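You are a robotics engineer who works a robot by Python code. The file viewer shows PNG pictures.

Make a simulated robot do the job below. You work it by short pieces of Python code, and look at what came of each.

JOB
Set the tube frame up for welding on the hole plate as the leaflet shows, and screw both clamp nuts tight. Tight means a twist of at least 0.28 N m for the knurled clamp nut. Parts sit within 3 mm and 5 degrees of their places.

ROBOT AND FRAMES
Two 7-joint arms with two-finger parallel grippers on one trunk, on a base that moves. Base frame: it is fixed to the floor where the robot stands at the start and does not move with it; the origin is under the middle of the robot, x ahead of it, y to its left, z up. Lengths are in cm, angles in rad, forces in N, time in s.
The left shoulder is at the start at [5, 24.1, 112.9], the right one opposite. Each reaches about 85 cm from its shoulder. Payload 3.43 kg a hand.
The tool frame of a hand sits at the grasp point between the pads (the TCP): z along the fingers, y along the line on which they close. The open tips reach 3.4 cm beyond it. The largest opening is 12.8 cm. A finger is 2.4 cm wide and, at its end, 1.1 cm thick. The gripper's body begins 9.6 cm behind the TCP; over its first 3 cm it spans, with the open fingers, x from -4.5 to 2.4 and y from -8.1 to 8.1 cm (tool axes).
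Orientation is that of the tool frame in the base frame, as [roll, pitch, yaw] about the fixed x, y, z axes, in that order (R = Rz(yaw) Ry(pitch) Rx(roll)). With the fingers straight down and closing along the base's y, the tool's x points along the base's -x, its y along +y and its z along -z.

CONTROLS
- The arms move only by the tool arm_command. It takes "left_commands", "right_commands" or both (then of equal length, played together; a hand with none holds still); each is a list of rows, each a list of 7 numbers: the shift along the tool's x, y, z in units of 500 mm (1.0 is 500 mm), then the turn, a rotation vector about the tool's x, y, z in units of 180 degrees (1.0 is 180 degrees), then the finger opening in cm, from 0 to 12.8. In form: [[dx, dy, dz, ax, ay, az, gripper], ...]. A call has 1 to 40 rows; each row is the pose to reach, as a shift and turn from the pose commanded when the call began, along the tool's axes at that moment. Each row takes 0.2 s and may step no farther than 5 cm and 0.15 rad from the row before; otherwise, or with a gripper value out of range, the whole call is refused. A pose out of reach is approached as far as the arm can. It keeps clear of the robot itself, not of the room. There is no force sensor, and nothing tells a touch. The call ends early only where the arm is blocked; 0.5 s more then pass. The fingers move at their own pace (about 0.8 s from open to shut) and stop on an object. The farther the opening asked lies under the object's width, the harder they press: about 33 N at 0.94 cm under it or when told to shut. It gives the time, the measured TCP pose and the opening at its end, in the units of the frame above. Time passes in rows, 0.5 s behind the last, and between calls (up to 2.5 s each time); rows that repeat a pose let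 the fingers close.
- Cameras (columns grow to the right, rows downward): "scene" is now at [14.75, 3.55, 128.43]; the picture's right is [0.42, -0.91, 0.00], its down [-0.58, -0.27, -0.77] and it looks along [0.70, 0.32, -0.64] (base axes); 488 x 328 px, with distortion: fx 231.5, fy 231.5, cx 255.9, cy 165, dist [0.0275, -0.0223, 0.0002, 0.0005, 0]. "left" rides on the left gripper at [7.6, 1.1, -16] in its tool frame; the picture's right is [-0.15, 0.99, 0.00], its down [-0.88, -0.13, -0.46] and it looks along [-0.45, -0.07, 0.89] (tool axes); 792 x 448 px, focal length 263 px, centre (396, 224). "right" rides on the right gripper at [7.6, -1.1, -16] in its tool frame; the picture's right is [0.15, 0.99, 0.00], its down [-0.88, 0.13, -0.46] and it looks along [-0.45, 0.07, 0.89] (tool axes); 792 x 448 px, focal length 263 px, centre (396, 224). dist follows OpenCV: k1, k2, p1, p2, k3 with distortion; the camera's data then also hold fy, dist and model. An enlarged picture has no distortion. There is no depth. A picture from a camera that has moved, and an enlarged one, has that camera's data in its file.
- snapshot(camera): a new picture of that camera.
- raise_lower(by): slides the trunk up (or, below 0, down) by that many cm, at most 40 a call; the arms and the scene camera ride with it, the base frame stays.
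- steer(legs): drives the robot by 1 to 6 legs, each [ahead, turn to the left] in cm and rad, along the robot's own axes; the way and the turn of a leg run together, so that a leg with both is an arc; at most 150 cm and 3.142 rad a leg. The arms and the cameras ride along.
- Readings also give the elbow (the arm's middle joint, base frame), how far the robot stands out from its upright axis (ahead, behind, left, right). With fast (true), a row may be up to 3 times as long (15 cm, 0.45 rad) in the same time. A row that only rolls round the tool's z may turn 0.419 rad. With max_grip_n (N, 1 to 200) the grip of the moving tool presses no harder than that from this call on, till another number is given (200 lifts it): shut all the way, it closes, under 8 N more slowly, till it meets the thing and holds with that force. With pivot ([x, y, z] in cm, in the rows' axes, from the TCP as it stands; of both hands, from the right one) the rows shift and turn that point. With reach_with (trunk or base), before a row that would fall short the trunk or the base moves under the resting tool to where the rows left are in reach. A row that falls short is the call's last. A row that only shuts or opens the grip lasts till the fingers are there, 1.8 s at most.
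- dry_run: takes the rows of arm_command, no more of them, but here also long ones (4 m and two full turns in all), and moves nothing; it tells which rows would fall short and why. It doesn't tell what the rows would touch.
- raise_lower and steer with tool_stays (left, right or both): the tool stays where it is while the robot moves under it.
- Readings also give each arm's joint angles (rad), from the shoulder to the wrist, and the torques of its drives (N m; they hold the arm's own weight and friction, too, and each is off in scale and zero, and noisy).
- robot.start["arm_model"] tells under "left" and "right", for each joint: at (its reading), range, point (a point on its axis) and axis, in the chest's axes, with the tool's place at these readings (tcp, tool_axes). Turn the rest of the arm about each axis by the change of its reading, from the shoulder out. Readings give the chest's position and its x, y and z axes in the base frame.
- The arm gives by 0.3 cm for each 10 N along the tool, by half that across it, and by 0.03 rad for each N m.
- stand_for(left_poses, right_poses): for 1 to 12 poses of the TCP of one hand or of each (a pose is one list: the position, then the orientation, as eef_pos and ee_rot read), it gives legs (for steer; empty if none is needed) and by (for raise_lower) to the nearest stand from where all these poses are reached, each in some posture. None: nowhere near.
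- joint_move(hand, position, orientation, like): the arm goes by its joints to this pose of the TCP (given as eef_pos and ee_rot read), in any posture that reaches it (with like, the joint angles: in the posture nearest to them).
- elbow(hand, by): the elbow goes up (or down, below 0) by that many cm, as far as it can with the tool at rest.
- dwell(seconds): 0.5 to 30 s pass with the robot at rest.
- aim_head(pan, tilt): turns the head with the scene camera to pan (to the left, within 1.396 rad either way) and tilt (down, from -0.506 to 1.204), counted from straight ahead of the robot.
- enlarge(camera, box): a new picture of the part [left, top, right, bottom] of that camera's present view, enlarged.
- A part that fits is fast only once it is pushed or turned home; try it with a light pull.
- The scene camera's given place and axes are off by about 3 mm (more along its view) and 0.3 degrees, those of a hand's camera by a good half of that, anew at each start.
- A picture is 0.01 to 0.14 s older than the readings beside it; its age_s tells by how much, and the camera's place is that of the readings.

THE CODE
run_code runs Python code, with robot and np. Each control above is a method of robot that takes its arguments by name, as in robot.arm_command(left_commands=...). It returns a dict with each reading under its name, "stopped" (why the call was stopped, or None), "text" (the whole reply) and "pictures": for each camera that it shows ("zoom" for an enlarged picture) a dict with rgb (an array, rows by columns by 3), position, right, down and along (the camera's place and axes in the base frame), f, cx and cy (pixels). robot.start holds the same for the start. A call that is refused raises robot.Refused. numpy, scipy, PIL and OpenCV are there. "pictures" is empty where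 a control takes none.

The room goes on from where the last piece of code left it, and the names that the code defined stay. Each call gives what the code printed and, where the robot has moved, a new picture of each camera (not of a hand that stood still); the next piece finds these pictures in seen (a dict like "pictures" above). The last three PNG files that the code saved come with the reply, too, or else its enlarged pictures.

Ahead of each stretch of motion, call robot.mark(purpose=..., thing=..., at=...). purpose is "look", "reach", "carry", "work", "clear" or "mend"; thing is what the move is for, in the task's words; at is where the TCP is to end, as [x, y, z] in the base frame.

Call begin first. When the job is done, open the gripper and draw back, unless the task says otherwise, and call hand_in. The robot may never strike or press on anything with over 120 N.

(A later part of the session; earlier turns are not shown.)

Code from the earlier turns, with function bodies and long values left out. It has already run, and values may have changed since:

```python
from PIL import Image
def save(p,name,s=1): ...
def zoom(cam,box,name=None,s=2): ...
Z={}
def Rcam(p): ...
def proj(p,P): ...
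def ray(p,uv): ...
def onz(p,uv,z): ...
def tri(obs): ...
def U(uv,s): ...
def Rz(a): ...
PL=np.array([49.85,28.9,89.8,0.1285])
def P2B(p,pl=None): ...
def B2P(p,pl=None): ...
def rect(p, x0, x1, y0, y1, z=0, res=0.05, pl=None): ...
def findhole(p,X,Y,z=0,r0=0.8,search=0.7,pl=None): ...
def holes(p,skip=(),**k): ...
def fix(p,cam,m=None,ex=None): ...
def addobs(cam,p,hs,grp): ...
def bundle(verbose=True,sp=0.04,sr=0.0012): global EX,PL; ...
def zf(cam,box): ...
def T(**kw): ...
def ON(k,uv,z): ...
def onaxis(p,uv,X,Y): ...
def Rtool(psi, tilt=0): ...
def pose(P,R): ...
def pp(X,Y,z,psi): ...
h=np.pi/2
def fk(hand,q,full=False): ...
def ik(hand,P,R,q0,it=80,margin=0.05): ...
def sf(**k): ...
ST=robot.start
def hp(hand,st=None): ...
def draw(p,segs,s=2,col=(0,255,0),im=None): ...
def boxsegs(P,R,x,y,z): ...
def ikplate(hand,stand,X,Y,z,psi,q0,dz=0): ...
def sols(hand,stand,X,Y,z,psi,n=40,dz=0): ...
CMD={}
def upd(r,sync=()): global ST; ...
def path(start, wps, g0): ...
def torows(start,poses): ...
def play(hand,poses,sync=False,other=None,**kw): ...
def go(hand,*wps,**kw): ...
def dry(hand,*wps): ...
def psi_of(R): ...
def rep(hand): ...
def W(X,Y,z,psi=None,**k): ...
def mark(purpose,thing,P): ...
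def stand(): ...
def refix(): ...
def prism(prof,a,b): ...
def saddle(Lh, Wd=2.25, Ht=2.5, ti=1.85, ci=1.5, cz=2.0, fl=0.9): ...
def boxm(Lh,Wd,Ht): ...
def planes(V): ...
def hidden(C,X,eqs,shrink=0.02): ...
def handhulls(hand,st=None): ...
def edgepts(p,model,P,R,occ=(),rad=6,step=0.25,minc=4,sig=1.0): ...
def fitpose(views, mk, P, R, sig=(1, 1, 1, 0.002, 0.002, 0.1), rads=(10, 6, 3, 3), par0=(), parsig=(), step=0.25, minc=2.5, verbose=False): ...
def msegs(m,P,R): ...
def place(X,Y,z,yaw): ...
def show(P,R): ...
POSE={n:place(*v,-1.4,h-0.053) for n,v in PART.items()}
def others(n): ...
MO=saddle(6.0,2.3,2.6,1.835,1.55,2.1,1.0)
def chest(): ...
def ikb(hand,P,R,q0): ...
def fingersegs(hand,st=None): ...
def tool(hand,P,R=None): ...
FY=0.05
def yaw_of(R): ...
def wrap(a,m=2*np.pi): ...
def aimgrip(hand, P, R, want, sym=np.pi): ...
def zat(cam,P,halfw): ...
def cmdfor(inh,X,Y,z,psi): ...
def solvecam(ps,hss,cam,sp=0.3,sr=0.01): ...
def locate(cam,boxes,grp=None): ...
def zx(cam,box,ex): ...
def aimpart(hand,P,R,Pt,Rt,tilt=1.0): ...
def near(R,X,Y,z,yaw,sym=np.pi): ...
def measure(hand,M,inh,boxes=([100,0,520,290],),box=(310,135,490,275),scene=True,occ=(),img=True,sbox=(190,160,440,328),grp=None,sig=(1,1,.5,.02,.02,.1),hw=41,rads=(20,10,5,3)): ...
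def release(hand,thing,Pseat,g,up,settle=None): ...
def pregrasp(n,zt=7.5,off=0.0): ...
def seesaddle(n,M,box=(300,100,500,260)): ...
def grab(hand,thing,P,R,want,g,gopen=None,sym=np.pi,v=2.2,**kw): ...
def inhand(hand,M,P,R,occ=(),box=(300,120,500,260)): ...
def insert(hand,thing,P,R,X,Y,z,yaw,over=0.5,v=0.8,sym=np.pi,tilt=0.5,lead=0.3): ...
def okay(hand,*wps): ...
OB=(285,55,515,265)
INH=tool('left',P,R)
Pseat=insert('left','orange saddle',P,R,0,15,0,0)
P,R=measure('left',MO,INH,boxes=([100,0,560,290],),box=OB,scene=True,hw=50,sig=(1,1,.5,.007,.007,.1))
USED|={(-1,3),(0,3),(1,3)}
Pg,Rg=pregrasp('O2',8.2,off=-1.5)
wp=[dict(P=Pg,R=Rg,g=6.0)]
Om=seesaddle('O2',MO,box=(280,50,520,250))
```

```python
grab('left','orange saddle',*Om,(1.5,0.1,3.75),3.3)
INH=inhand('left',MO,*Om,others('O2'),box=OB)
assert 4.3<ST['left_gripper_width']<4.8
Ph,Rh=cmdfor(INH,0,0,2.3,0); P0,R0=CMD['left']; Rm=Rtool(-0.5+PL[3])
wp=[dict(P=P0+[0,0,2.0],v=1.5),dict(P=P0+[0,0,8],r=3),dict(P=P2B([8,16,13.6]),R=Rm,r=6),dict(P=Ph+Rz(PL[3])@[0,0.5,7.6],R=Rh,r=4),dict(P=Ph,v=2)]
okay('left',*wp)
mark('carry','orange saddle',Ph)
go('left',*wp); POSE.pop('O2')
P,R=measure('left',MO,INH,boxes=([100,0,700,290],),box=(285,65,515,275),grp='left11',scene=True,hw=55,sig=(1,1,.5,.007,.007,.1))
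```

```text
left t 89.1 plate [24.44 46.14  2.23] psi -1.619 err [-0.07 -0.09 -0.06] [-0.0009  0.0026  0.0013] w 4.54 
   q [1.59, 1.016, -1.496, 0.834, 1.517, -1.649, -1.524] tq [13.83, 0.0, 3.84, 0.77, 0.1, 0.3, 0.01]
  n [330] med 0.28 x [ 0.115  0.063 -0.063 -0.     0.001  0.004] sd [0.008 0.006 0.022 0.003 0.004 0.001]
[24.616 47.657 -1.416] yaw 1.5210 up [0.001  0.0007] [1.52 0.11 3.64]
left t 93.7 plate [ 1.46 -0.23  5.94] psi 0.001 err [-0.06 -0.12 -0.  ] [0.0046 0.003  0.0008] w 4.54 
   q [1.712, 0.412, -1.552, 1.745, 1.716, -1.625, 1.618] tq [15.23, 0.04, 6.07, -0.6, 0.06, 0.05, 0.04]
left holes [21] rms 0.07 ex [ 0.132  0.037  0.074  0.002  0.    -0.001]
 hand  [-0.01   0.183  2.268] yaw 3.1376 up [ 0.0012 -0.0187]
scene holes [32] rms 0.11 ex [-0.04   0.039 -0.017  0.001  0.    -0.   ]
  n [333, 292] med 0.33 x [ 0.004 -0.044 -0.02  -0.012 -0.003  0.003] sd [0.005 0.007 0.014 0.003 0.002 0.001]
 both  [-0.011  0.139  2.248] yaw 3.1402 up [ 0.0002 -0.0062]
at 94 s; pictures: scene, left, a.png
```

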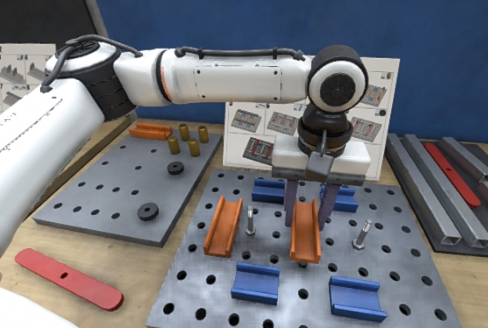

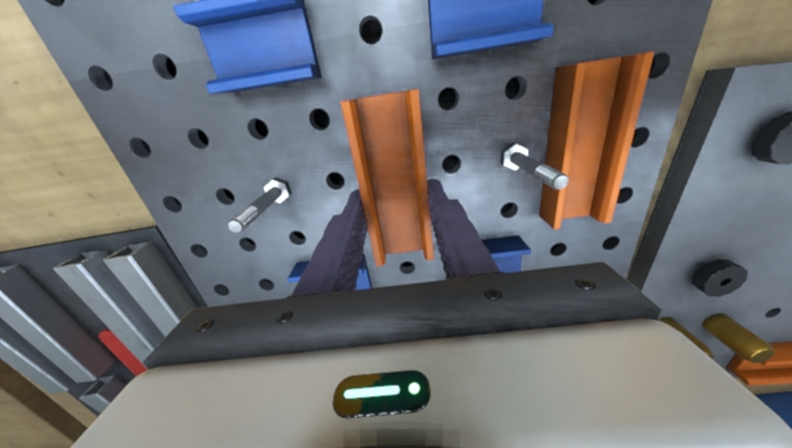

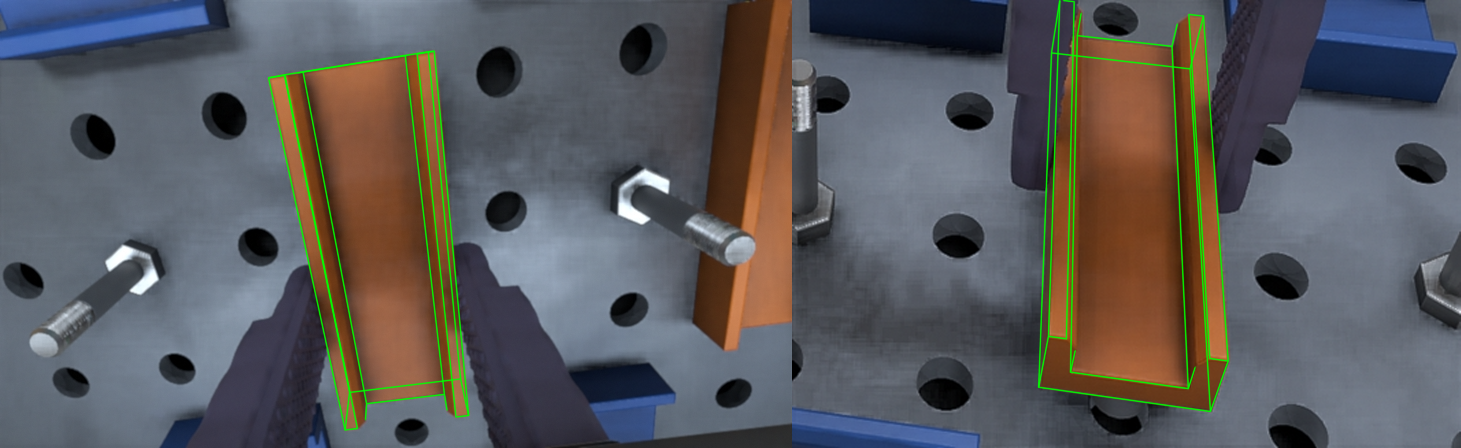

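```python
INH=tool('left',P,R)
Pseat=insert('left','orange saddle',P,R,0,0,0,0)
P,R=measure('left',MO,INH,boxes=([100,0,700,290],),box=(285,65,515,275),scene=True,hw=55,sig=(1,1,.5,.007,.007,.1))
assert B2P(P)[2]<0.05
release('left','orange saddle',Pseat+[0,0,-0.2],5.9,5.0)
USED|={(-1,0),(0,0),(1,0)}
Pg,Rg=pregrasp('O3',7.6,off=-2.6); mark('reach','orange saddle',Pg)
wp=[dict(P=P2B([6,2,13]),r=4),dict(P=P2B([9,18,13]),R=Rtool(-0.6+PL[3]),r=8),dict(P=P2B([22,43.5,9.5]),R=Rg,g=6.0)]
okay('left',*wp); go('left',*wp)
r=upd(robot.steer(legs=[[0,float(-0.78-stand()[2])]],tool_stays='left'),sync=('right',)); print(stand()); rep('left')
```

```text
left t 94.7 plate [ 1.53 -0.32  3.56] psi -0.000 err [-0.01 -0.09  0.36] [ 0.0027  0.0001 -0.0015] w 4.54 
   q [1.67, 0.412, -1.576, 1.752, 1.669, -1.59, 1.621] tq [13.17, 0.37, 3.94, -2.23, -1.18, 0.89, -0.16]
left holes [17] rms 0.09 ex [ 0.032 -0.039  0.036 -0.002 -0.    -0.003]
 hand  [ 0.048  0.018 -0.025] yaw 3.1397 up [-0.003  -0.0088]
scene holes [31] rms 0.11 ex [-0.031  0.03   0.033  0.    -0.    -0.   ]
  n [334, 292] med 0.32 x [ 0.003 -0.032 -0.026 -0.007 -0.002  0.002] sd [0.006 0.007 0.015 0.003 0.002 0.001]
 both  [ 0.046 -0.014 -0.051] yaw -3.1416 up [-0.0043 -0.0014]
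left t 97.0 plate [ 1.34 -0.11  8.63] psi -0.000 err [-0.19  0.12  0.13] [ 0.0015  0.0001 -0.0015] w 5.94 
   q [1.768, 0.408, -1.529, 1.728, 1.768, -1.66, 1.614] tq [14.09, 0.76, 5.31, -0.92, -0.02, 0.1, 0.0]
left t 100.7 plate [21.85 43.63  9.47] psi -1.623 err [-0.15  0.13 -0.03] [0.001  0.0005 0.0003] w 5.94 
   q [1.719, 1.079, -1.468, 1.038, 1.511, -1.808, -1.388] tq [13.12, -1.39, 4.23, 0.1, 0.03, 0.01, -0.03]
[-41.437   5.839  -0.772]
left t 105.6 plate [21.62 43.98  9.5 ] psi -1.619 err [-0.38  0.48  0.  ] [-0.004   0.0008  0.0043] w 5.94 
   q [1.817, 1.913, -1.375, 1.36, 1.393, -1.969, -1.445] tq [1.5, -4.06, 4.63, 1.21, 0.03, -0.02, 0.02]
at 106 s; pictures: scene, right, left, a.png
```

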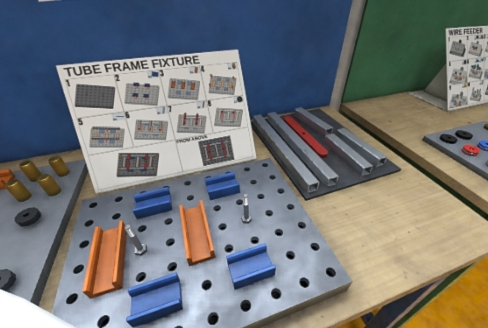

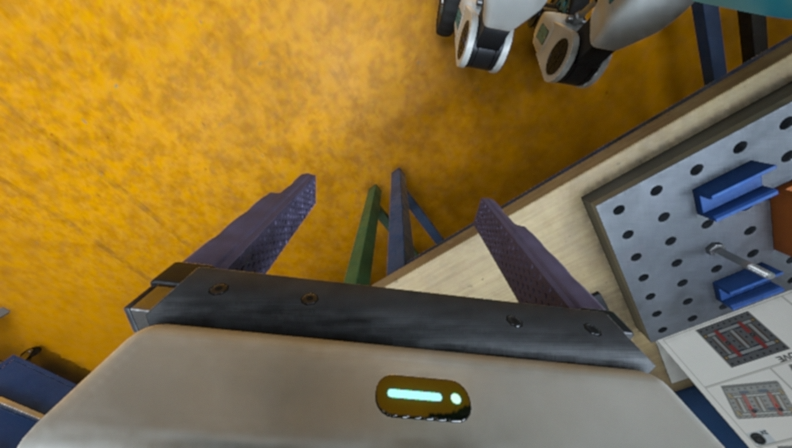

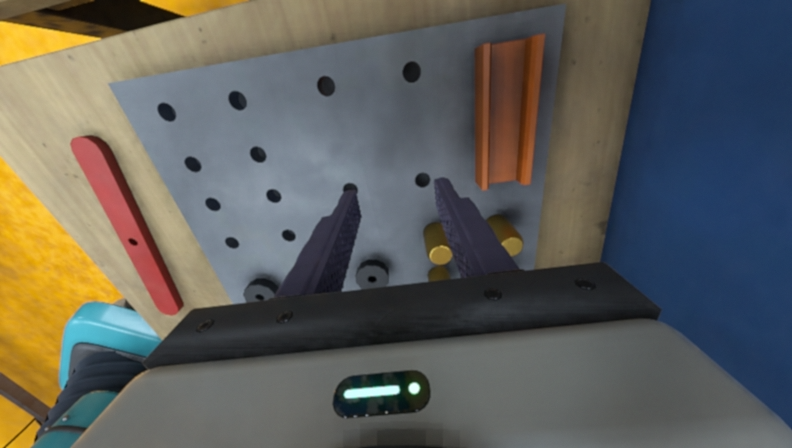

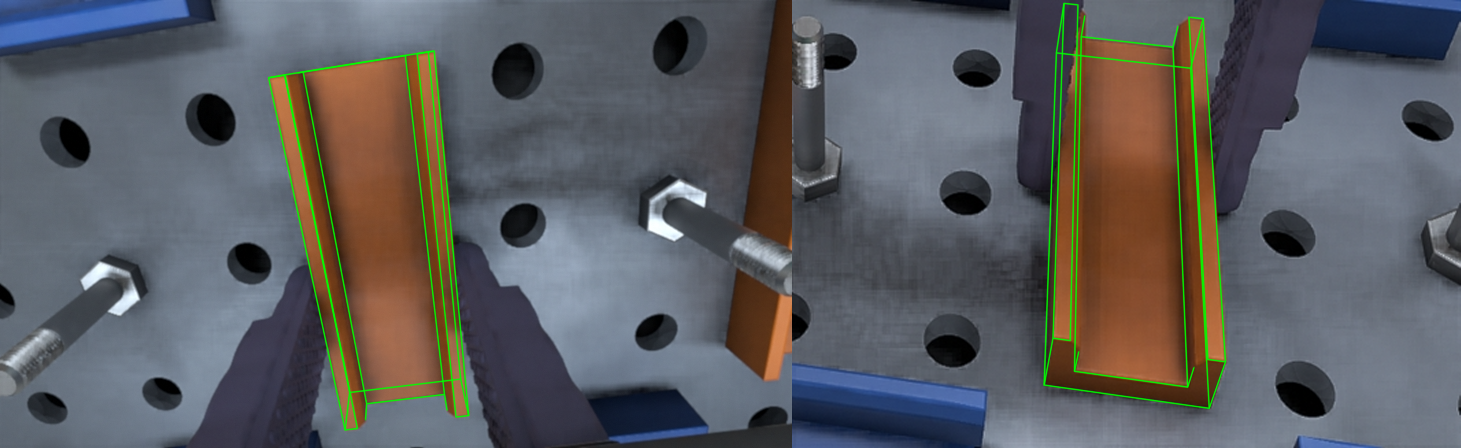

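```python
def sync(hand):
    P,R=hp(hand); CMD[hand]=(P,Rtool(yaw_of(R)-np.pi))
sync('left')
mark('reach','orange saddle',Pg)
wp=[dict(P=Pg,R=Rg,v=3)]
okay('left',*wp); go('left',*wp)
Om=seesaddle('O3',MO,box=(280,50,520,250))
```

```text
left t 107.3 plate [32.   44.7   7.55] psi -1.619 err [ 0.02 -0.15 -0.05] [-0.0059  0.0019  0.0043] w 5.94 
   q [1.7, 1.51, -1.295, 0.649, 1.251, -1.82, -1.749] tq [5.08, -1.61, 2.28, 2.17, 0.08, 0.1, 0.04]
  n [336] med 0.21 x [ 0.171 -0.079  0.092 -0.    -0.001  0.001] sd [0.006 0.009 0.029 0.003 0.003 0.001]
[32.33  47.34  -1.308] yaw 1.5188 up [-0.0011  0.0006] [2.71 0.21 8.84]
at 107 s; pictures: scene, left, a.png
```

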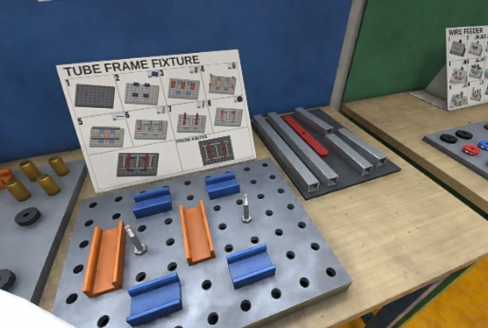

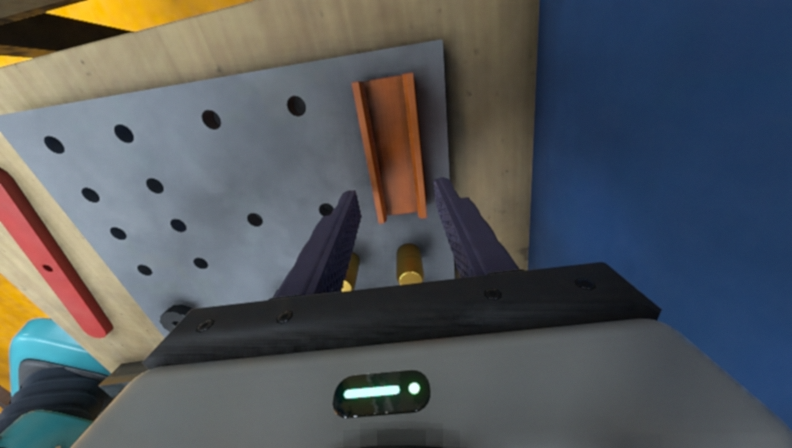

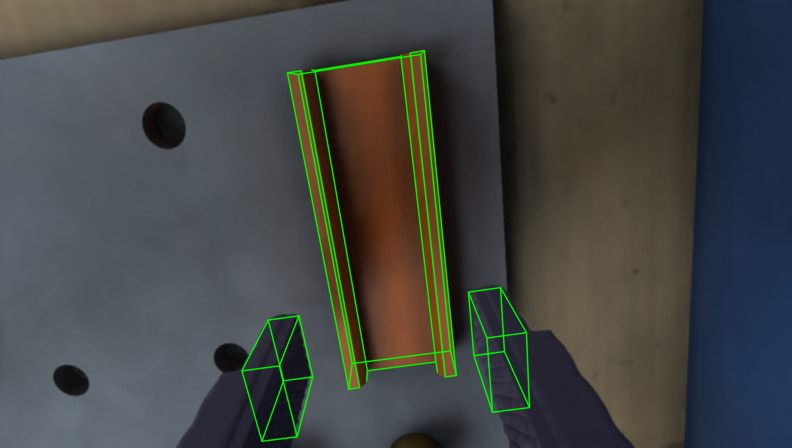

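```python
grab('left','orange saddle',*Om,(2.6,0.1,3.75),3.3)
INH=inhand('left',MO,*Om,[],box=OB)
assert 4.3<ST['left_gripper_width']<4.8
Ph,Rh=cmdfor(INH,0,-15,2.3,0); P0,R0=CMD['left']
wp=[dict(P=P0+[0,0,2.0],v=1.5),dict(P=P0+Rz(PL[3])@[-1,0,8],r=3),dict(P=P2B([13,29,13.0]),R=Rtool(-1.0+PL[3]),r=10),dict(P=P2B([7,3,13.6]),R=Rtool(-0.25+PL[3]),r=8),dict(P=Ph+Rz(PL[3])@[0,-0.3,7.6],R=Rh,r=2),dict(P=Ph,v=2)]
okay('left',*wp)
mark('carry','orange saddle',Ph)
go('left',*wp); POSE.pop('O3')
P,R=measure('left',MO,INH,boxes=([280,0,740,290],),box=OB,grp='left12',scene=True,hw=50,sig=(1,1,.5,.007,.007,.1),sbox=(50,150,360,328))
```

```text
left t 109.1 plate [32.04 44.9   2.54] psi -1.628 err [-0.03  0.    0.05] [-0.001   0.0006 -0.0012] w 4.55 
   q [1.527, 1.559, -1.388, 0.707, 1.466, -1.66, -1.716] tq [5.16, 0.73, 2.66, 0.51, 0.04, -0.58, -0.03]
  n [303] med 0.23 x [-0.076 -0.044 -0.034 -0.    -0.    -0.   ] sd [0.007 0.008 0.022 0.003 0.003 0.001]
[32.249 47.306 -1.343] yaw 1.5187 up [-0.0012  0.0011] [2.42 0.08 3.88]
left t 114.6 plate [  2.45 -15.05   6.33] psi 0.002 err [0.03 0.02 0.15] [-0.0076 -0.003   0.0018] w 4.55 
   q [1.707, 0.653, -1.546, 1.754, 1.693, -1.651, 1.88] tq [15.3, 0.41, 6.1, -0.93, 0.16, -0.01, -0.02]
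left holes [16] rms 0.21 ex [ 0.047  0.039  0.214 -0.001  0.    -0.002]
 hand  [  0.115 -14.827   2.306] yaw -3.1343 up [-0.0042 -0.0044]
scene holes [32] rms 0.05 ex [-0.026  0.008  0.004 -0.001 -0.     0.   ]
  n [305, 290] med 0.31 x [-0.019 -0.007  0.021  0.    -0.001  0.002] sd [0.009 0.006 0.013 0.003 0.002 0.001]
 both  [  0.095 -14.832   2.327] yaw -3.1327 up [-0.0057 -0.0046]
at 115 s; pictures: scene, left, a.png
```

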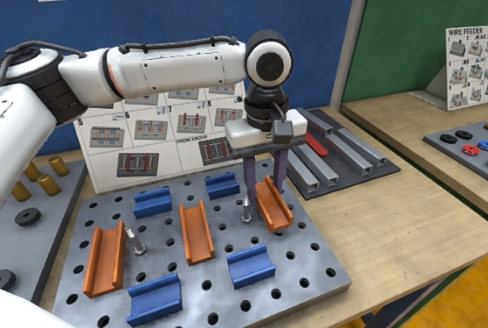

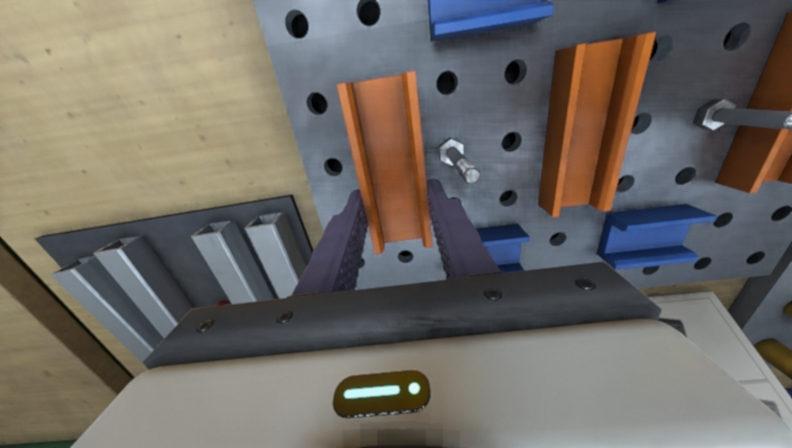

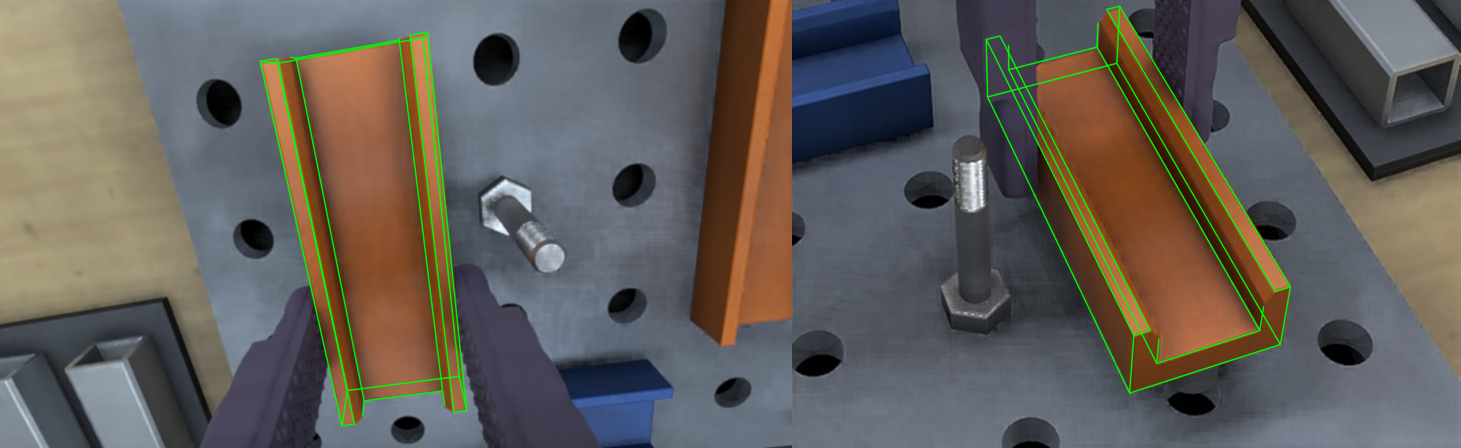

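```python
INH=tool('left',P,R)
Pseat=insert('left','orange saddle',P,R,0,-15,0,0,lead=0.4)
P,R=measure('left',MO,INH,boxes=([280,0,740,290],),box=OB,scene=True,hw=50,sig=(1,1,.5,.007,.007,.1),sbox=(50,150,360,328))
def plain(pz):
    q=dict(robot.start['pictures']['scene'])
    for k in ('position','right','down','along'): q[k]=pz[k]
    return q
now=fix(robot.snapshot(camera='scene')['pictures']['scene'],'scene')
for a,b in (((228,52),(56,66)),((400,58),(238,50))):
    X,e=tri([(plain(Z['s6']),a),(now,b)]); X2,e2=tri([(plain(Z['s6']),a),(now,b),(fix(robot.start['pictures']['scene'],'scene'),(199,35) if a[0]<300 else (333,44))]); print(B2P(X).round(1),B2P(X2).round(1),np.round(e2,2))
```

```text
left t 115.9 plate [  2.37 -15.13   3.99] psi -0.008 err [0.03 0.12 0.64] [-0.0033 -0.0018  0.0008] w 4.55 
   q [1.662, 0.651, -1.562, 1.761, 1.653, -1.614, 1.874] tq [10.6, -0.63, 2.81, 0.36, 0.4, -0.16, 0.11]
left holes [9] rms 0.08 ex [ 0.103  0.079  0.034 -0.    -0.    -0.001]
 hand  [ -0.019 -14.936  -0.043] yaw 3.1392 up [-0.0028 -0.0116]
scene holes [31] rms 0.04 ex [-0.03   0.001  0.003 -0.001 -0.     0.   ]
  n [304, 290] med 0.32 x [-0.021 -0.016  0.02  -0.004 -0.003  0.002] sd [0.01  0.007 0.014 0.003 0.002 0.001]
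 both  [ -0.042 -14.95   -0.023] yaw 3.1408 up [-0.0051 -0.0076]
[37.4 21.7 22.7] [37.2 21.6 22.9] [0.32 0.11 0.21]
[ 38.3 -20.8  22.4] [ 37.2 -20.4  22.8] [0.25 0.07 0.21]
at 116 s; pictures: scene, left, a.png
```

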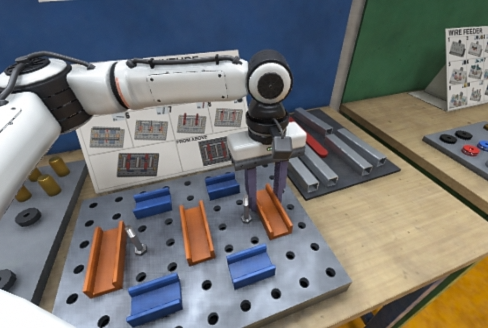

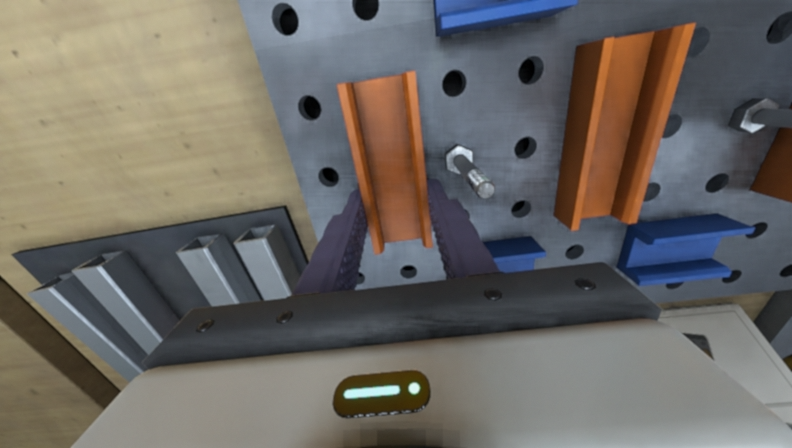

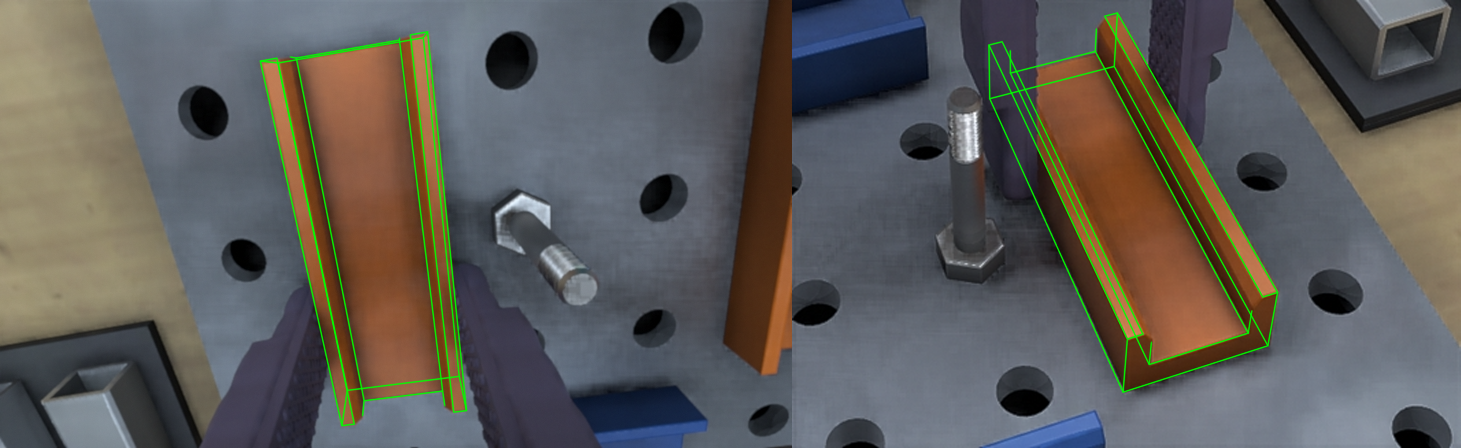

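```python
release('left','orange saddle',Pseat+[0,0,-0.05],5.8,5.0)
USED|={(-1,-3),(0,-3),(1,-3)}
STOP=dict(P1=(24.44,36.2),P2=(24.06,29.99),P3=(31.3,35.79),P4=(31.13,29.71))
def circ(r,z,n=24): 
    a=np.linspace(0,2*np.pi,n+1); k=r*(1+(np.pi/n)**2/3); V=np.c_[k*np.cos(a),k*np.sin(a),np.full(n+1,z)]
    return [(V[i],V[i+1]) for i in range(n)]
def cylm(r=1.35,Ht=5.0,rt=1.1,zc=4.3):
    a=np.linspace(0,2*np.pi,32,endpoint=False); ring=lambda r,z:np.c_[r*np.cos(a),r*np.sin(a),np.full(32,z)]
    return dict(E=np.array(circ(rt,Ht)+circ(r,0)),H=[np.vstack([ring(r-.01,0),ring(r-.01,zc),ring(rt-.01,Ht)])],sil=(r,0.1,zc))
_edgepts=edgepts
def withsil(m,p,P,R):
    if 'sil' not in m: return m
    r,z0,z1=m['sil']; c=R.T@(p['position']-P); d=np.hypot(*c[:2]); a0=np.arctan2(c[1],c[0]); E=list(m['E'])
    if d>r*1.2:
        for s in (-1,1):
            a=a0+s*np.arccos(r/d); E.append(([r*np.cos(a),r*np.sin(a),z0],[r*np.cos(a),r*np.sin(a),z1]))
    return dict(E=np.array(E,float),H=m['H'])
def edgepts(p,model,P,R,*a,**k): return _edgepts(p,withsil(model,p,P,R),P,R,*a,**k)
MS=cylm()
Rg=Rtool(-h+PL[3])
def prestop(n,z=8.3): return P2B([*STOP[n],z])-Rg[:,1]*FY
Pg=prestop('P4'); mark('reach','brass stop',Pg)
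wp=[dict(P=P2B([8,-14,11.5]),r=4),dict(P=P2B([12,26,11]),R=Rg,g=4.4,r=10),dict(P=Pg)]
okay('left',*wp); go('left',*wp)
Z['l13']=zf('left',[310,125,490,265]); save(Z['l13'],'b.png',1.5)
Image.fromarray(draw(Z['l13'],msegs(withsil(MS,Z['l13'],*place(*STOP['P4'],-1.4,0)),*place(*STOP['P4'],-1.4,0))+fingersegs('left'),1.5)).save('a.png')
```

```text
left t 117.9 plate [  2.33 -15.03   9.06] psi -0.008 err [-0.    0.23  0.26] [-0.0013 -0.0018  0.0008] w 5.77 
   q [1.773, 0.635, -1.534, 1.721, 1.756, -1.696, 1.864] tq [14.83, -0.7, 5.4, -1.29, 0.11, -0.08, 0.01]
left t 122.3 plate [31.08 29.78  8.58] psi -1.572 err [0.   0.07 0.28] [-0.002   0.0036 -0.0015] w 4.46 
   q [1.674, 1.496, -1.377, 1.122, 1.45, -1.841, -1.19] tq [7.15, -0.89, 4.47, 1.03, -0.07, 0.11, 0.04]
at 122 s; pictures: scene, left, b.png, a.png
```

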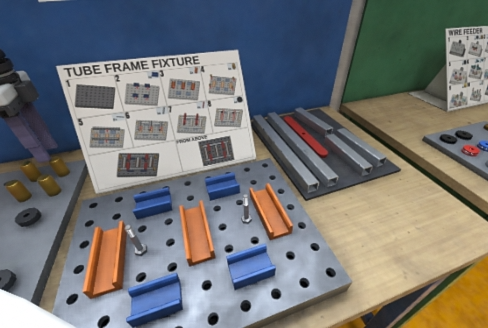

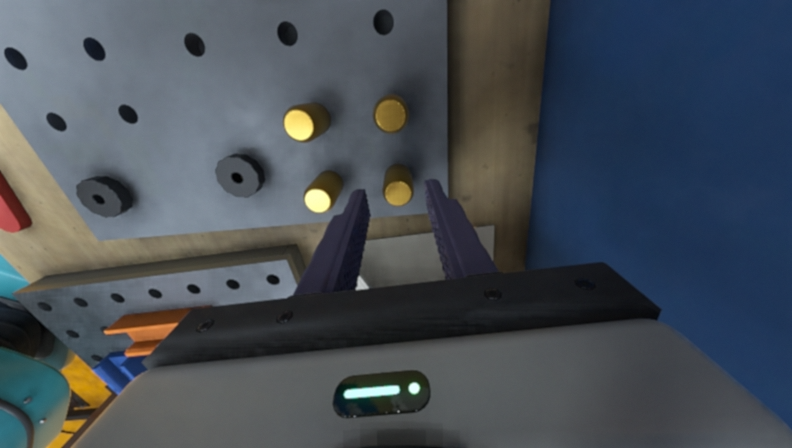

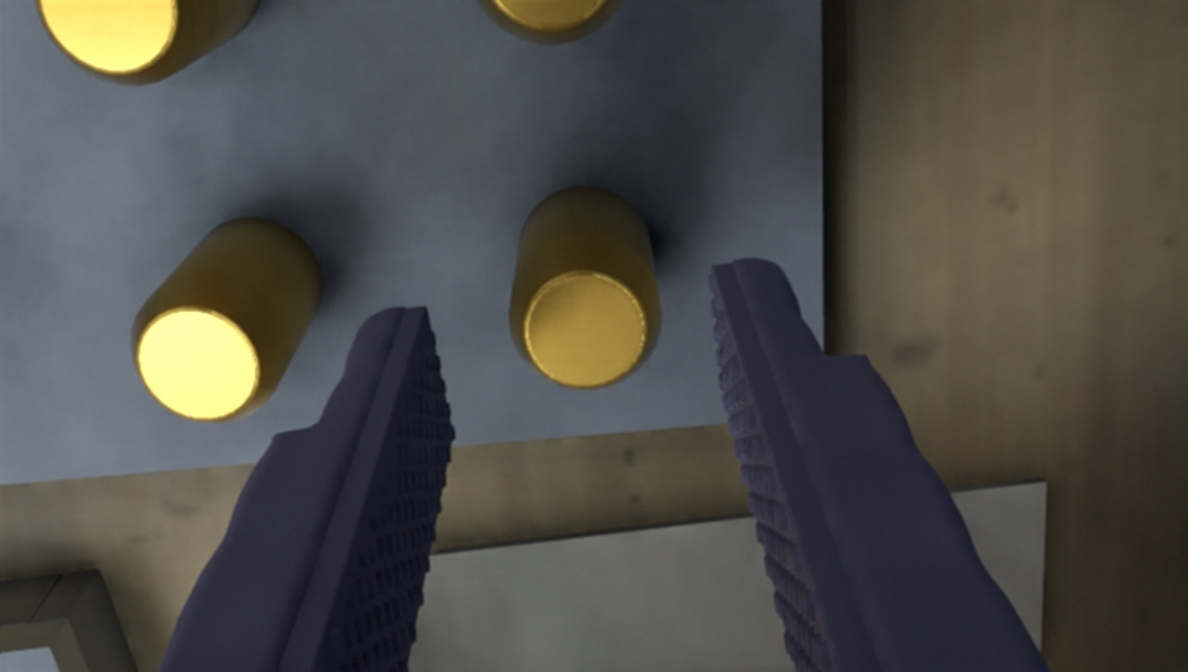

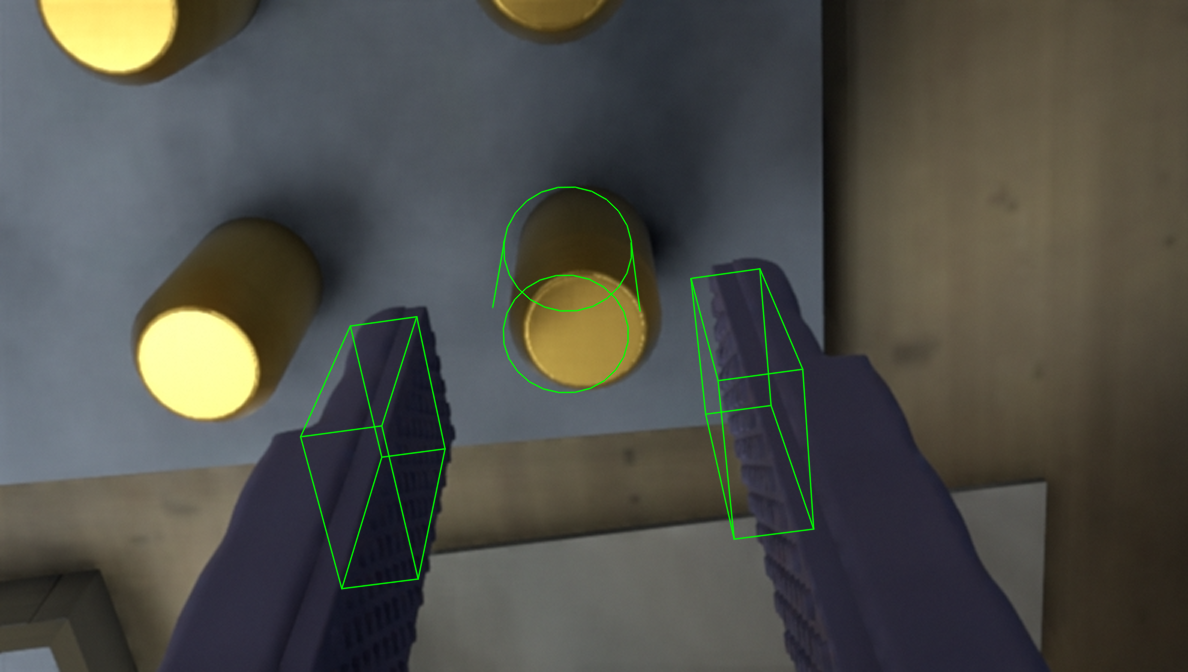

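```python
def fitstop(p,P,R,occ,sig=(1,1,.1,.003,.003,.001),M=None):
    return fitpose([(p,occ)],M or MS,P,R,sig=sig,rads=(16,8,4,3),step=0.15,verbose=True)
for r_,Ht,rt in ((1.35,5.0,1.1),(1.35,4.9,1.07),(1.38,4.9,1.07),(1.4,4.9,1.07),(1.35,4.8,1.07),(1.4,4.8,1.07),(1.4,5.0,1.07)):
    M=cylm(r_,Ht,rt,Ht-.7); print(r_,Ht,rt)
    for n in ('P4','P2'):
        P,R=fitstop(Z['l13'],*place(STOP[n][0]+.3,STOP[n][1],-1.35,0),handhulls('left'),M=M); print('   ',show(P,R))
```

```text
1.35 5.0 1.1
  n [104] med 0.47 x [ 0.047  0.07   0.079 -0.002 -0.    -0.   ] sd [0.009 0.025 0.08  0.003 0.002 0.001]
    [31.486 29.773 -1.271] yaw -0.0000 up [-0.0001  0.002 ]
  n [102] med 0.42 x [ 0.222  0.184  0.108 -0.001  0.    -0.   ] sd [0.022 0.025 0.077 0.003 0.003 0.001]
    [24.604 30.144 -1.242] yaw -0.0000 up [0.0004 0.001 ]
1.35 4.9 1.07
  n [102] med 0.37 x [ 0.046  0.067  0.126 -0.001 -0.001 -0.   ] sd [0.009 0.023 0.069 0.003 0.002 0.001]
    [31.484 29.771 -1.224] yaw 0.0000 up [-0.0006  0.0016]
  n [101] med 0.48 x [ 0.196  0.156  0.096 -0.001  0.    -0.   ] sd [0.023 0.026 0.07  0.003 0.003 0.001]
    [24.574 30.119 -1.254] yaw -0.0000 up [0.0006 0.001 ]
1.38 4.9 1.07
  n [102] med 0.18 x [ 0.055 -0.006 -0.012 -0.002 -0.002 -0.   ] sd [0.007 0.02  0.064 0.003 0.002 0.001]
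    [31.484 29.697 -1.362] yaw 0.0000 up [-0.0014  0.0026]
  n [99] med 0.18 x [ 0.137  0.076 -0.057 -0.002  0.001 -0.   ] sd [0.019 0.022 0.062 0.003 0.002 0.001]
    [24.506 30.048 -1.407] yaw -0.0000 up [0.0014 0.0018]
1.4 4.9 1.07
  n [102] med 0.18 x [ 0.057 -0.069 -0.136 -0.002 -0.002  0.   ] sd [0.007 0.02  0.066 0.003 0.002 0.001]
    [31.477 29.635 -1.486] yaw 0.0000 up [-0.0013  0.0024]
  n [98] med 0.18 x [ 0.083  0.008 -0.194 -0.002  0.001 -0.   ] sd [0.019 0.021 0.064 0.002 0.002 0.001]
    [24.443 29.987 -1.544] yaw -0.0000 up [0.0017 0.0021]
1.35 4.8 1.07
  n [100] med 0.35 x [ 0.045  0.069  0.187 -0.    -0.001 -0.   ] sd [0.009 0.022 0.068 0.003 0.002 0.001]
    [31.484 29.772 -1.163] yaw -0.0000 up [-0.0008  0.0002]
  n [100] med 0.46 x [ 0.193  0.152  0.161 -0.    -0.     0.   ] sd [0.022 0.024 0.067 0.003 0.003 0.001]
    [24.57  30.116 -1.189] yaw 0.0000 up [-0.0003  0.0001]
1.4 4.8 1.07
  n [100] med 0.17 x [ 0.056 -0.061 -0.082 -0.001 -0.002  0.   ] sd [0.007 0.02  0.064 0.003 0.002 0.001]
    [31.478 29.642 -1.432] yaw 0.0000 up [-0.0015  0.0012]
  n [96] med 0.16 x [ 0.091  0.018 -0.12  -0.001  0.     0.   ] sd [0.018 0.02  0.06  0.002 0.002 0.001]
    [24.453 29.996 -1.47 ] yaw -0.0000 up [0.0003 0.001 ]
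1.4 5.0 1.07
  n [104] med 0.22 x [ 0.057 -0.073 -0.176 -0.003 -0.001  0.   ] sd [0.007 0.02  0.069 0.003 0.002 0.001]
    [31.477 29.63  -1.526] yaw 0.0000 up [-0.001   0.0034]
  n [99] med 0.23 x [ 0.086  0.011 -0.238 -0.003  0.002 -0.   ] sd [0.02  0.023 0.067 0.002 0.002 0.001]
    [24.446 29.99  -1.588] yaw -0.0000 up [0.0025 0.0027]
at 122 s; pictures: none, as the robot has not moved
```

```python
MS=cylm(1.4,4.8,1.07,4.1); FY=0.15
Sm=fitstop(Z['l13'],*place(STOP['P4'][0]+.3,STOP['P4'][1],-1.4,0),handhulls('left'))
SB=(320,140,470,260)
def grabstop(Sm):
    grab('left','brass stop',*Sm,(0,0.13,4.4),1.6,sym=None)
    p=zf('left',list(SB)); Pt,Rt=hp('left'); P,R=fitstop(p,*Sm,handhulls('left'),sig=(1,1,.15,.01,.01,.001)); print(show(P,R),tool('left',P).round(2))
    Image.fromarray(draw(p,msegs(withsil(MS,p,P,R),P,R),1)).save('b.png')
    assert 2.45<ST['left_gripper_width']<2.95
    return tool('left',P,R)
INH=grabstop(Sm)
Ph,Rh=cmdfor(INH,10,-20,2.3,-h); P0,R0=CMD['left']
wp=[dict(P=P0+[0,0,2.0],v=1.5),dict(P=P0+[0,0,8.2],r=3),dict(P=P2B([12,27,11]),R=Rh,r=10),dict(P=Ph+Rz(PL[3])@[0,1,3.5],r=3),dict(P=Ph,v=1.5)]
okay('left',*wp)
mark('carry','brass stop',Ph)
go('left',*wp)
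def mstop(boxes,scene=True,grp=None):
    return measure('left',MS,INH,boxes=boxes,box=SB,grp=grp,scene=scene,hw=41,sig=(1,1,.3,.015,.015,.001),sbox=(50,150,360,328),rads=(16,8,4,3))
P,R=mstop(([100,0,520,290],),grp='left14')
```

```text
n [101] med 0.17 x [ 0.056 -0.067 -0.055 -0.001 -0.001  0.   ] sd [0.007 0.02  0.064 0.003 0.002 0.001]
left t 124.5 plate [31.35 29.57  2.76] psi -1.570 err [ 0.01 -0.    0.09] [-0.002   0.0016  0.0005] w 2.72 
   q [1.539, 1.529, -1.442, 1.166, 1.532, -1.66, -1.166] tq [7.68, 0.28, 4.77, 0.02, 0.0, -0.17, -0.05]
  n [39] med 0.16 x [-0.152  0.094  0.087 -0.005 -0.002  0.   ] sd [0.014 0.024 0.074 0.004 0.003 0.001]
[31.338 29.749 -1.368] yaw 0.0000 up [-0.0029  0.006 ] [ 0.19 -0.    4.13]
left t 129.3 plate [  9.98 -20.37   6.46] psi -1.570 err [-0.02 -0.18  0.03] [-0.      0.0016  0.0005] w 2.72 
   q [1.625, 0.497, -1.45, 1.312, 1.58, -1.723, 0.016] tq [18.39, 0.05, 5.73, 0.24, -0.01, -0.01, 0.03]
left holes [13] rms 0.26 ex [-0.123 -0.041  0.022  0.001 -0.002 -0.003]
 hand  [ 10.039 -20.068   2.229] yaw -0.0001 up [-0.0053 -0.0116]
scene holes [35] rms 0.06 ex [-0.039  0.011 -0.02  -0.     0.     0.   ]
  n [32, 27] med 0.37 x [-0.003 -0.021 -0.053  0.    -0.     0.   ] sd [0.02  0.015 0.029 0.004 0.005 0.001]
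 both  [ 10.034 -20.088   2.176] yaw -0.0001 up [-0.0053 -0.0119]
at 129 s; pictures: scene, left, b.png, a.png
```

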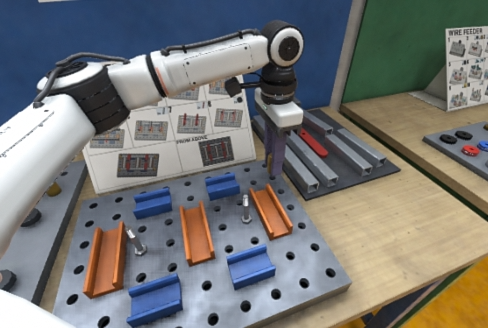

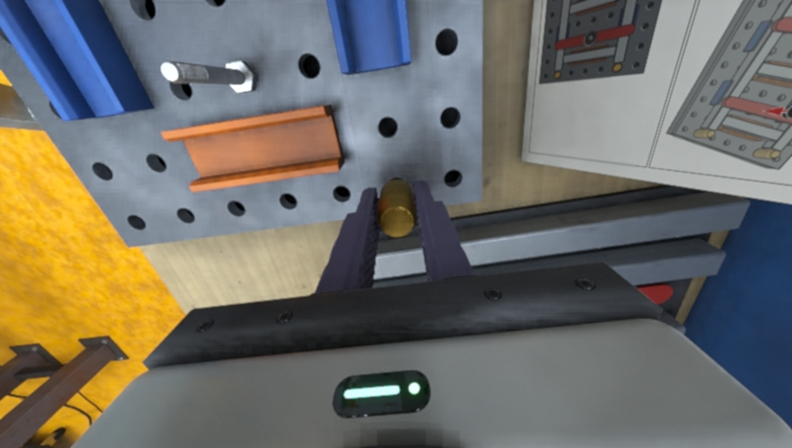

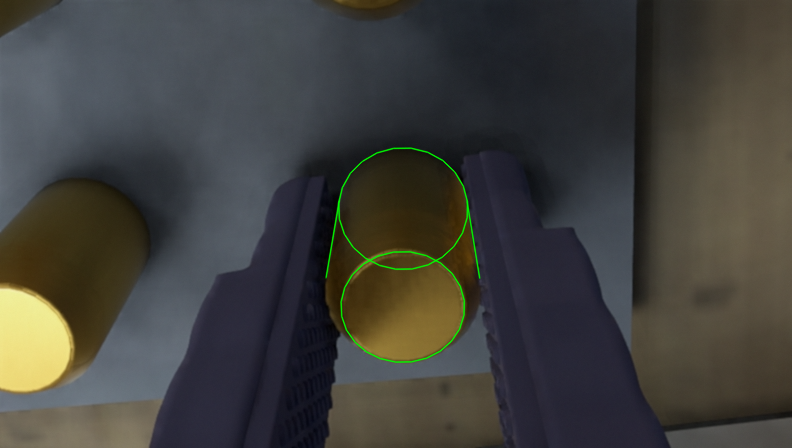

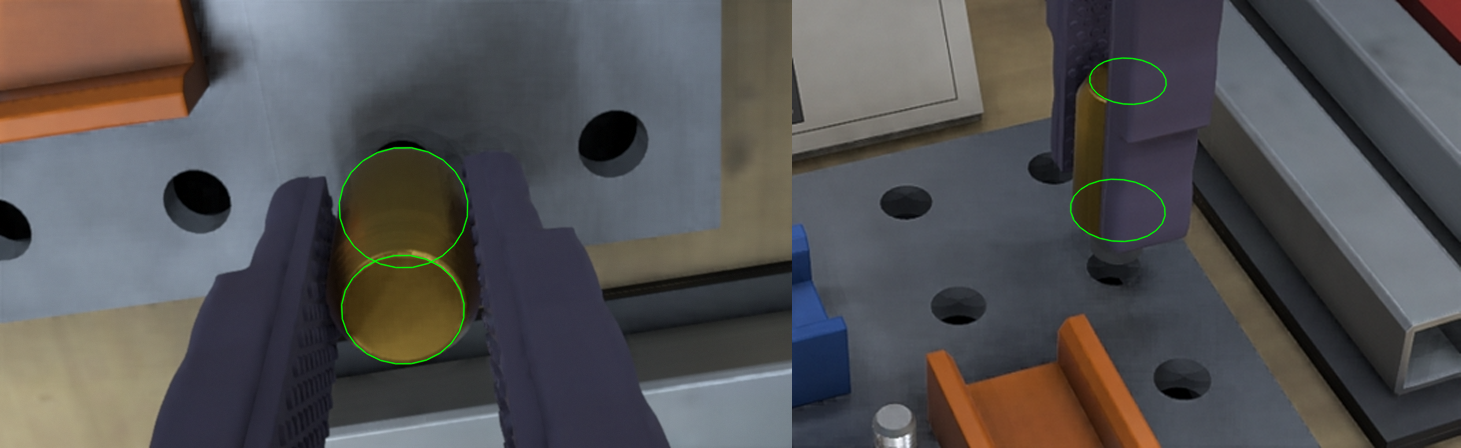

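```python
Pseat=insert('left','brass stop',P+[0,0.01,0],R,10,-20,0,None,tilt=0)
P,R=mstop(([100,0,520,290],))
```

```text
left t 130.5 plate [  9.86 -20.01   4.16] psi -1.571 err [-0.11  0.1   0.41] [-0.006  -0.0004 -0.0005] w 2.72 
   q [1.583, 0.513, -1.459, 1.335, 1.553, -1.682, 0.019] tq [14.46, 0.13, 3.69, -0.16, -0.02, -0.41, -0.03]
left holes [12] rms 0.04 ex [ 0.051 -0.111  0.056 -0.001 -0.001 -0.002]
 hand  [ 10.011 -19.928   0.226] yaw -0.0009 up [-0.0002  0.023 ]
scene holes [33] rms 0.04 ex [-0.048  0.007 -0.002 -0.001  0.     0.   ]
  n [32, 24] med 0.27 x [-0.019 -0.09  -0.265  0.021  0.007 -0.   ] sd [0.023 0.015 0.034 0.004 0.005 0.001]
 both  [  9.981 -20.015  -0.038] yaw -0.0009 up [0.0042 0.001 ]
at 130 s; pictures: scene, left, a.png
```

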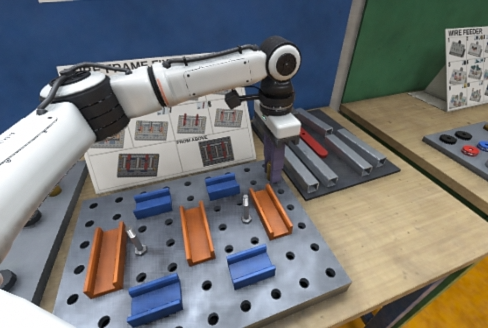

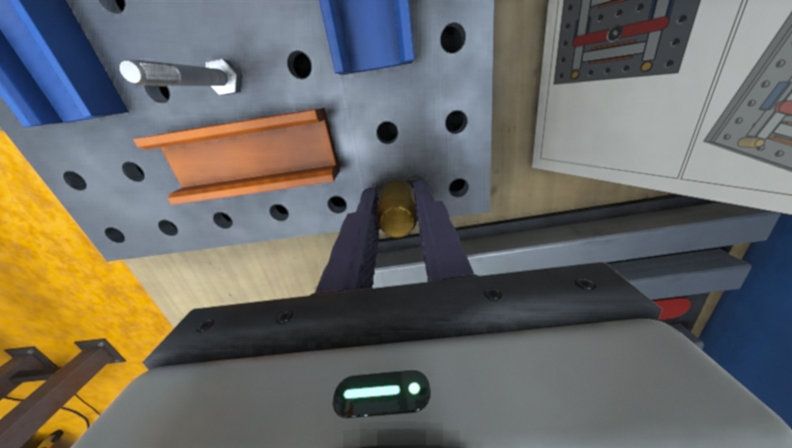

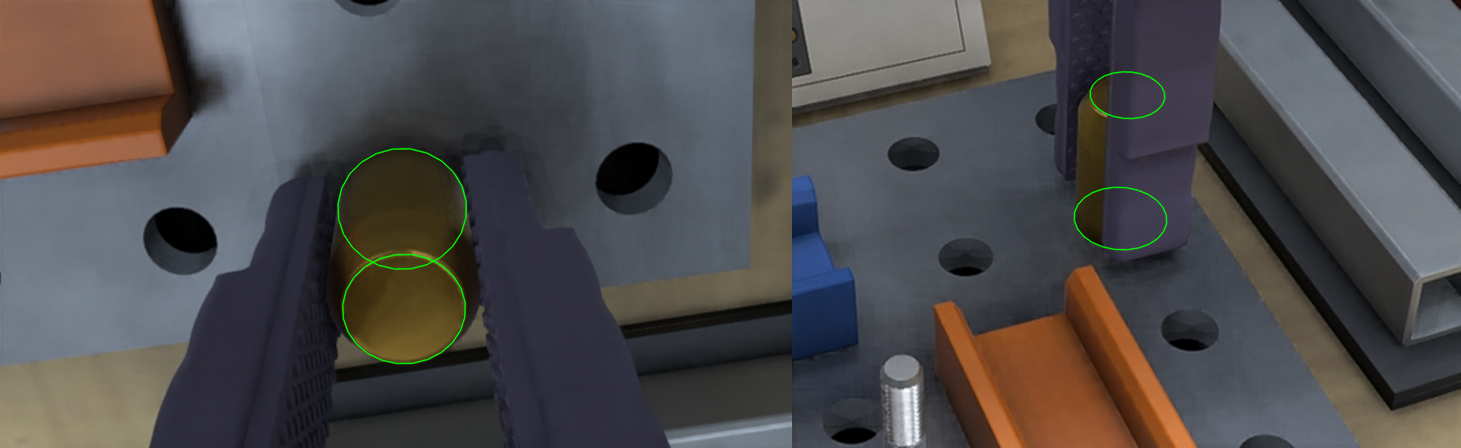

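```python
mark('work','brass stop',Pseat)
go('left',dict(P=Pseat+[0,0,-1.3],v=0.6))
P1_,R1_=mstop(([100,0,520,290],))
go('left',dict(P=Pseat+[0,0,0.25],v=0.6))
P,R=mstop(([100,0,520,290],))
```

```text
left t 131.0 plate [  9.86 -20.01   4.16] psi -1.571 err [-0.11  0.1   1.21] [-0.006  -0.0004 -0.0005] w 2.72 
   q [1.58, 0.511, -1.457, 1.33, 1.552, -1.684, 0.017] tq [8.71, -0.26, 0.88, -0.28, -0.12, 0.24, -0.02]
left holes [12] rms 0.04 ex [ 0.053 -0.094  0.06   0.    -0.001 -0.002]
 hand  [ 10.012 -19.938   0.202] yaw -0.0009 up [-0.0003  0.0228]
scene holes [33] rms 0.04 ex [-0.039  0.009 -0.014 -0.    -0.     0.   ]
  n [32, 24] med 0.37 x [-0.027 -0.099 -0.261  0.006  0.003 -0.   ] sd [0.024 0.015 0.036 0.004 0.005 0.001]
 both  [  9.973 -20.032  -0.059] yaw -0.0009 up [0.0017 0.0164]
left t 131.9 plate [  9.96 -20.01   4.62] psi -1.573 err [-0.01  0.1   0.12] [-0.008   0.0004 -0.0025] w 2.72 
   q [1.587, 0.515, -1.449, 1.342, 1.553, -1.695, 0.024] tq [17.74, 0.91, 5.43, 0.78, 0.38, -0.9, 0.04]
left holes [12] rms 0.03 ex [-0.112 -0.118  0.092  0.001  0.001 -0.003]
 hand  [ 10.008 -19.876   0.692] yaw -0.0029 up [-0.0032  0.0241]
scene holes [33] rms 0.04 ex [-0.036  0.014 -0.014 -0.     0.     0.   ]
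  n [32, 21] med 0.53 x [ 0.015  0.085  0.247 -0.007 -0.003  0.   ] sd [0.024 0.018 0.037 0.004 0.005 0.001]
 both  [ 10.034 -19.794   0.939] yaw -0.0029 up [-0.0056  0.0311]
at 132 s; pictures: scene, left, a.png
```

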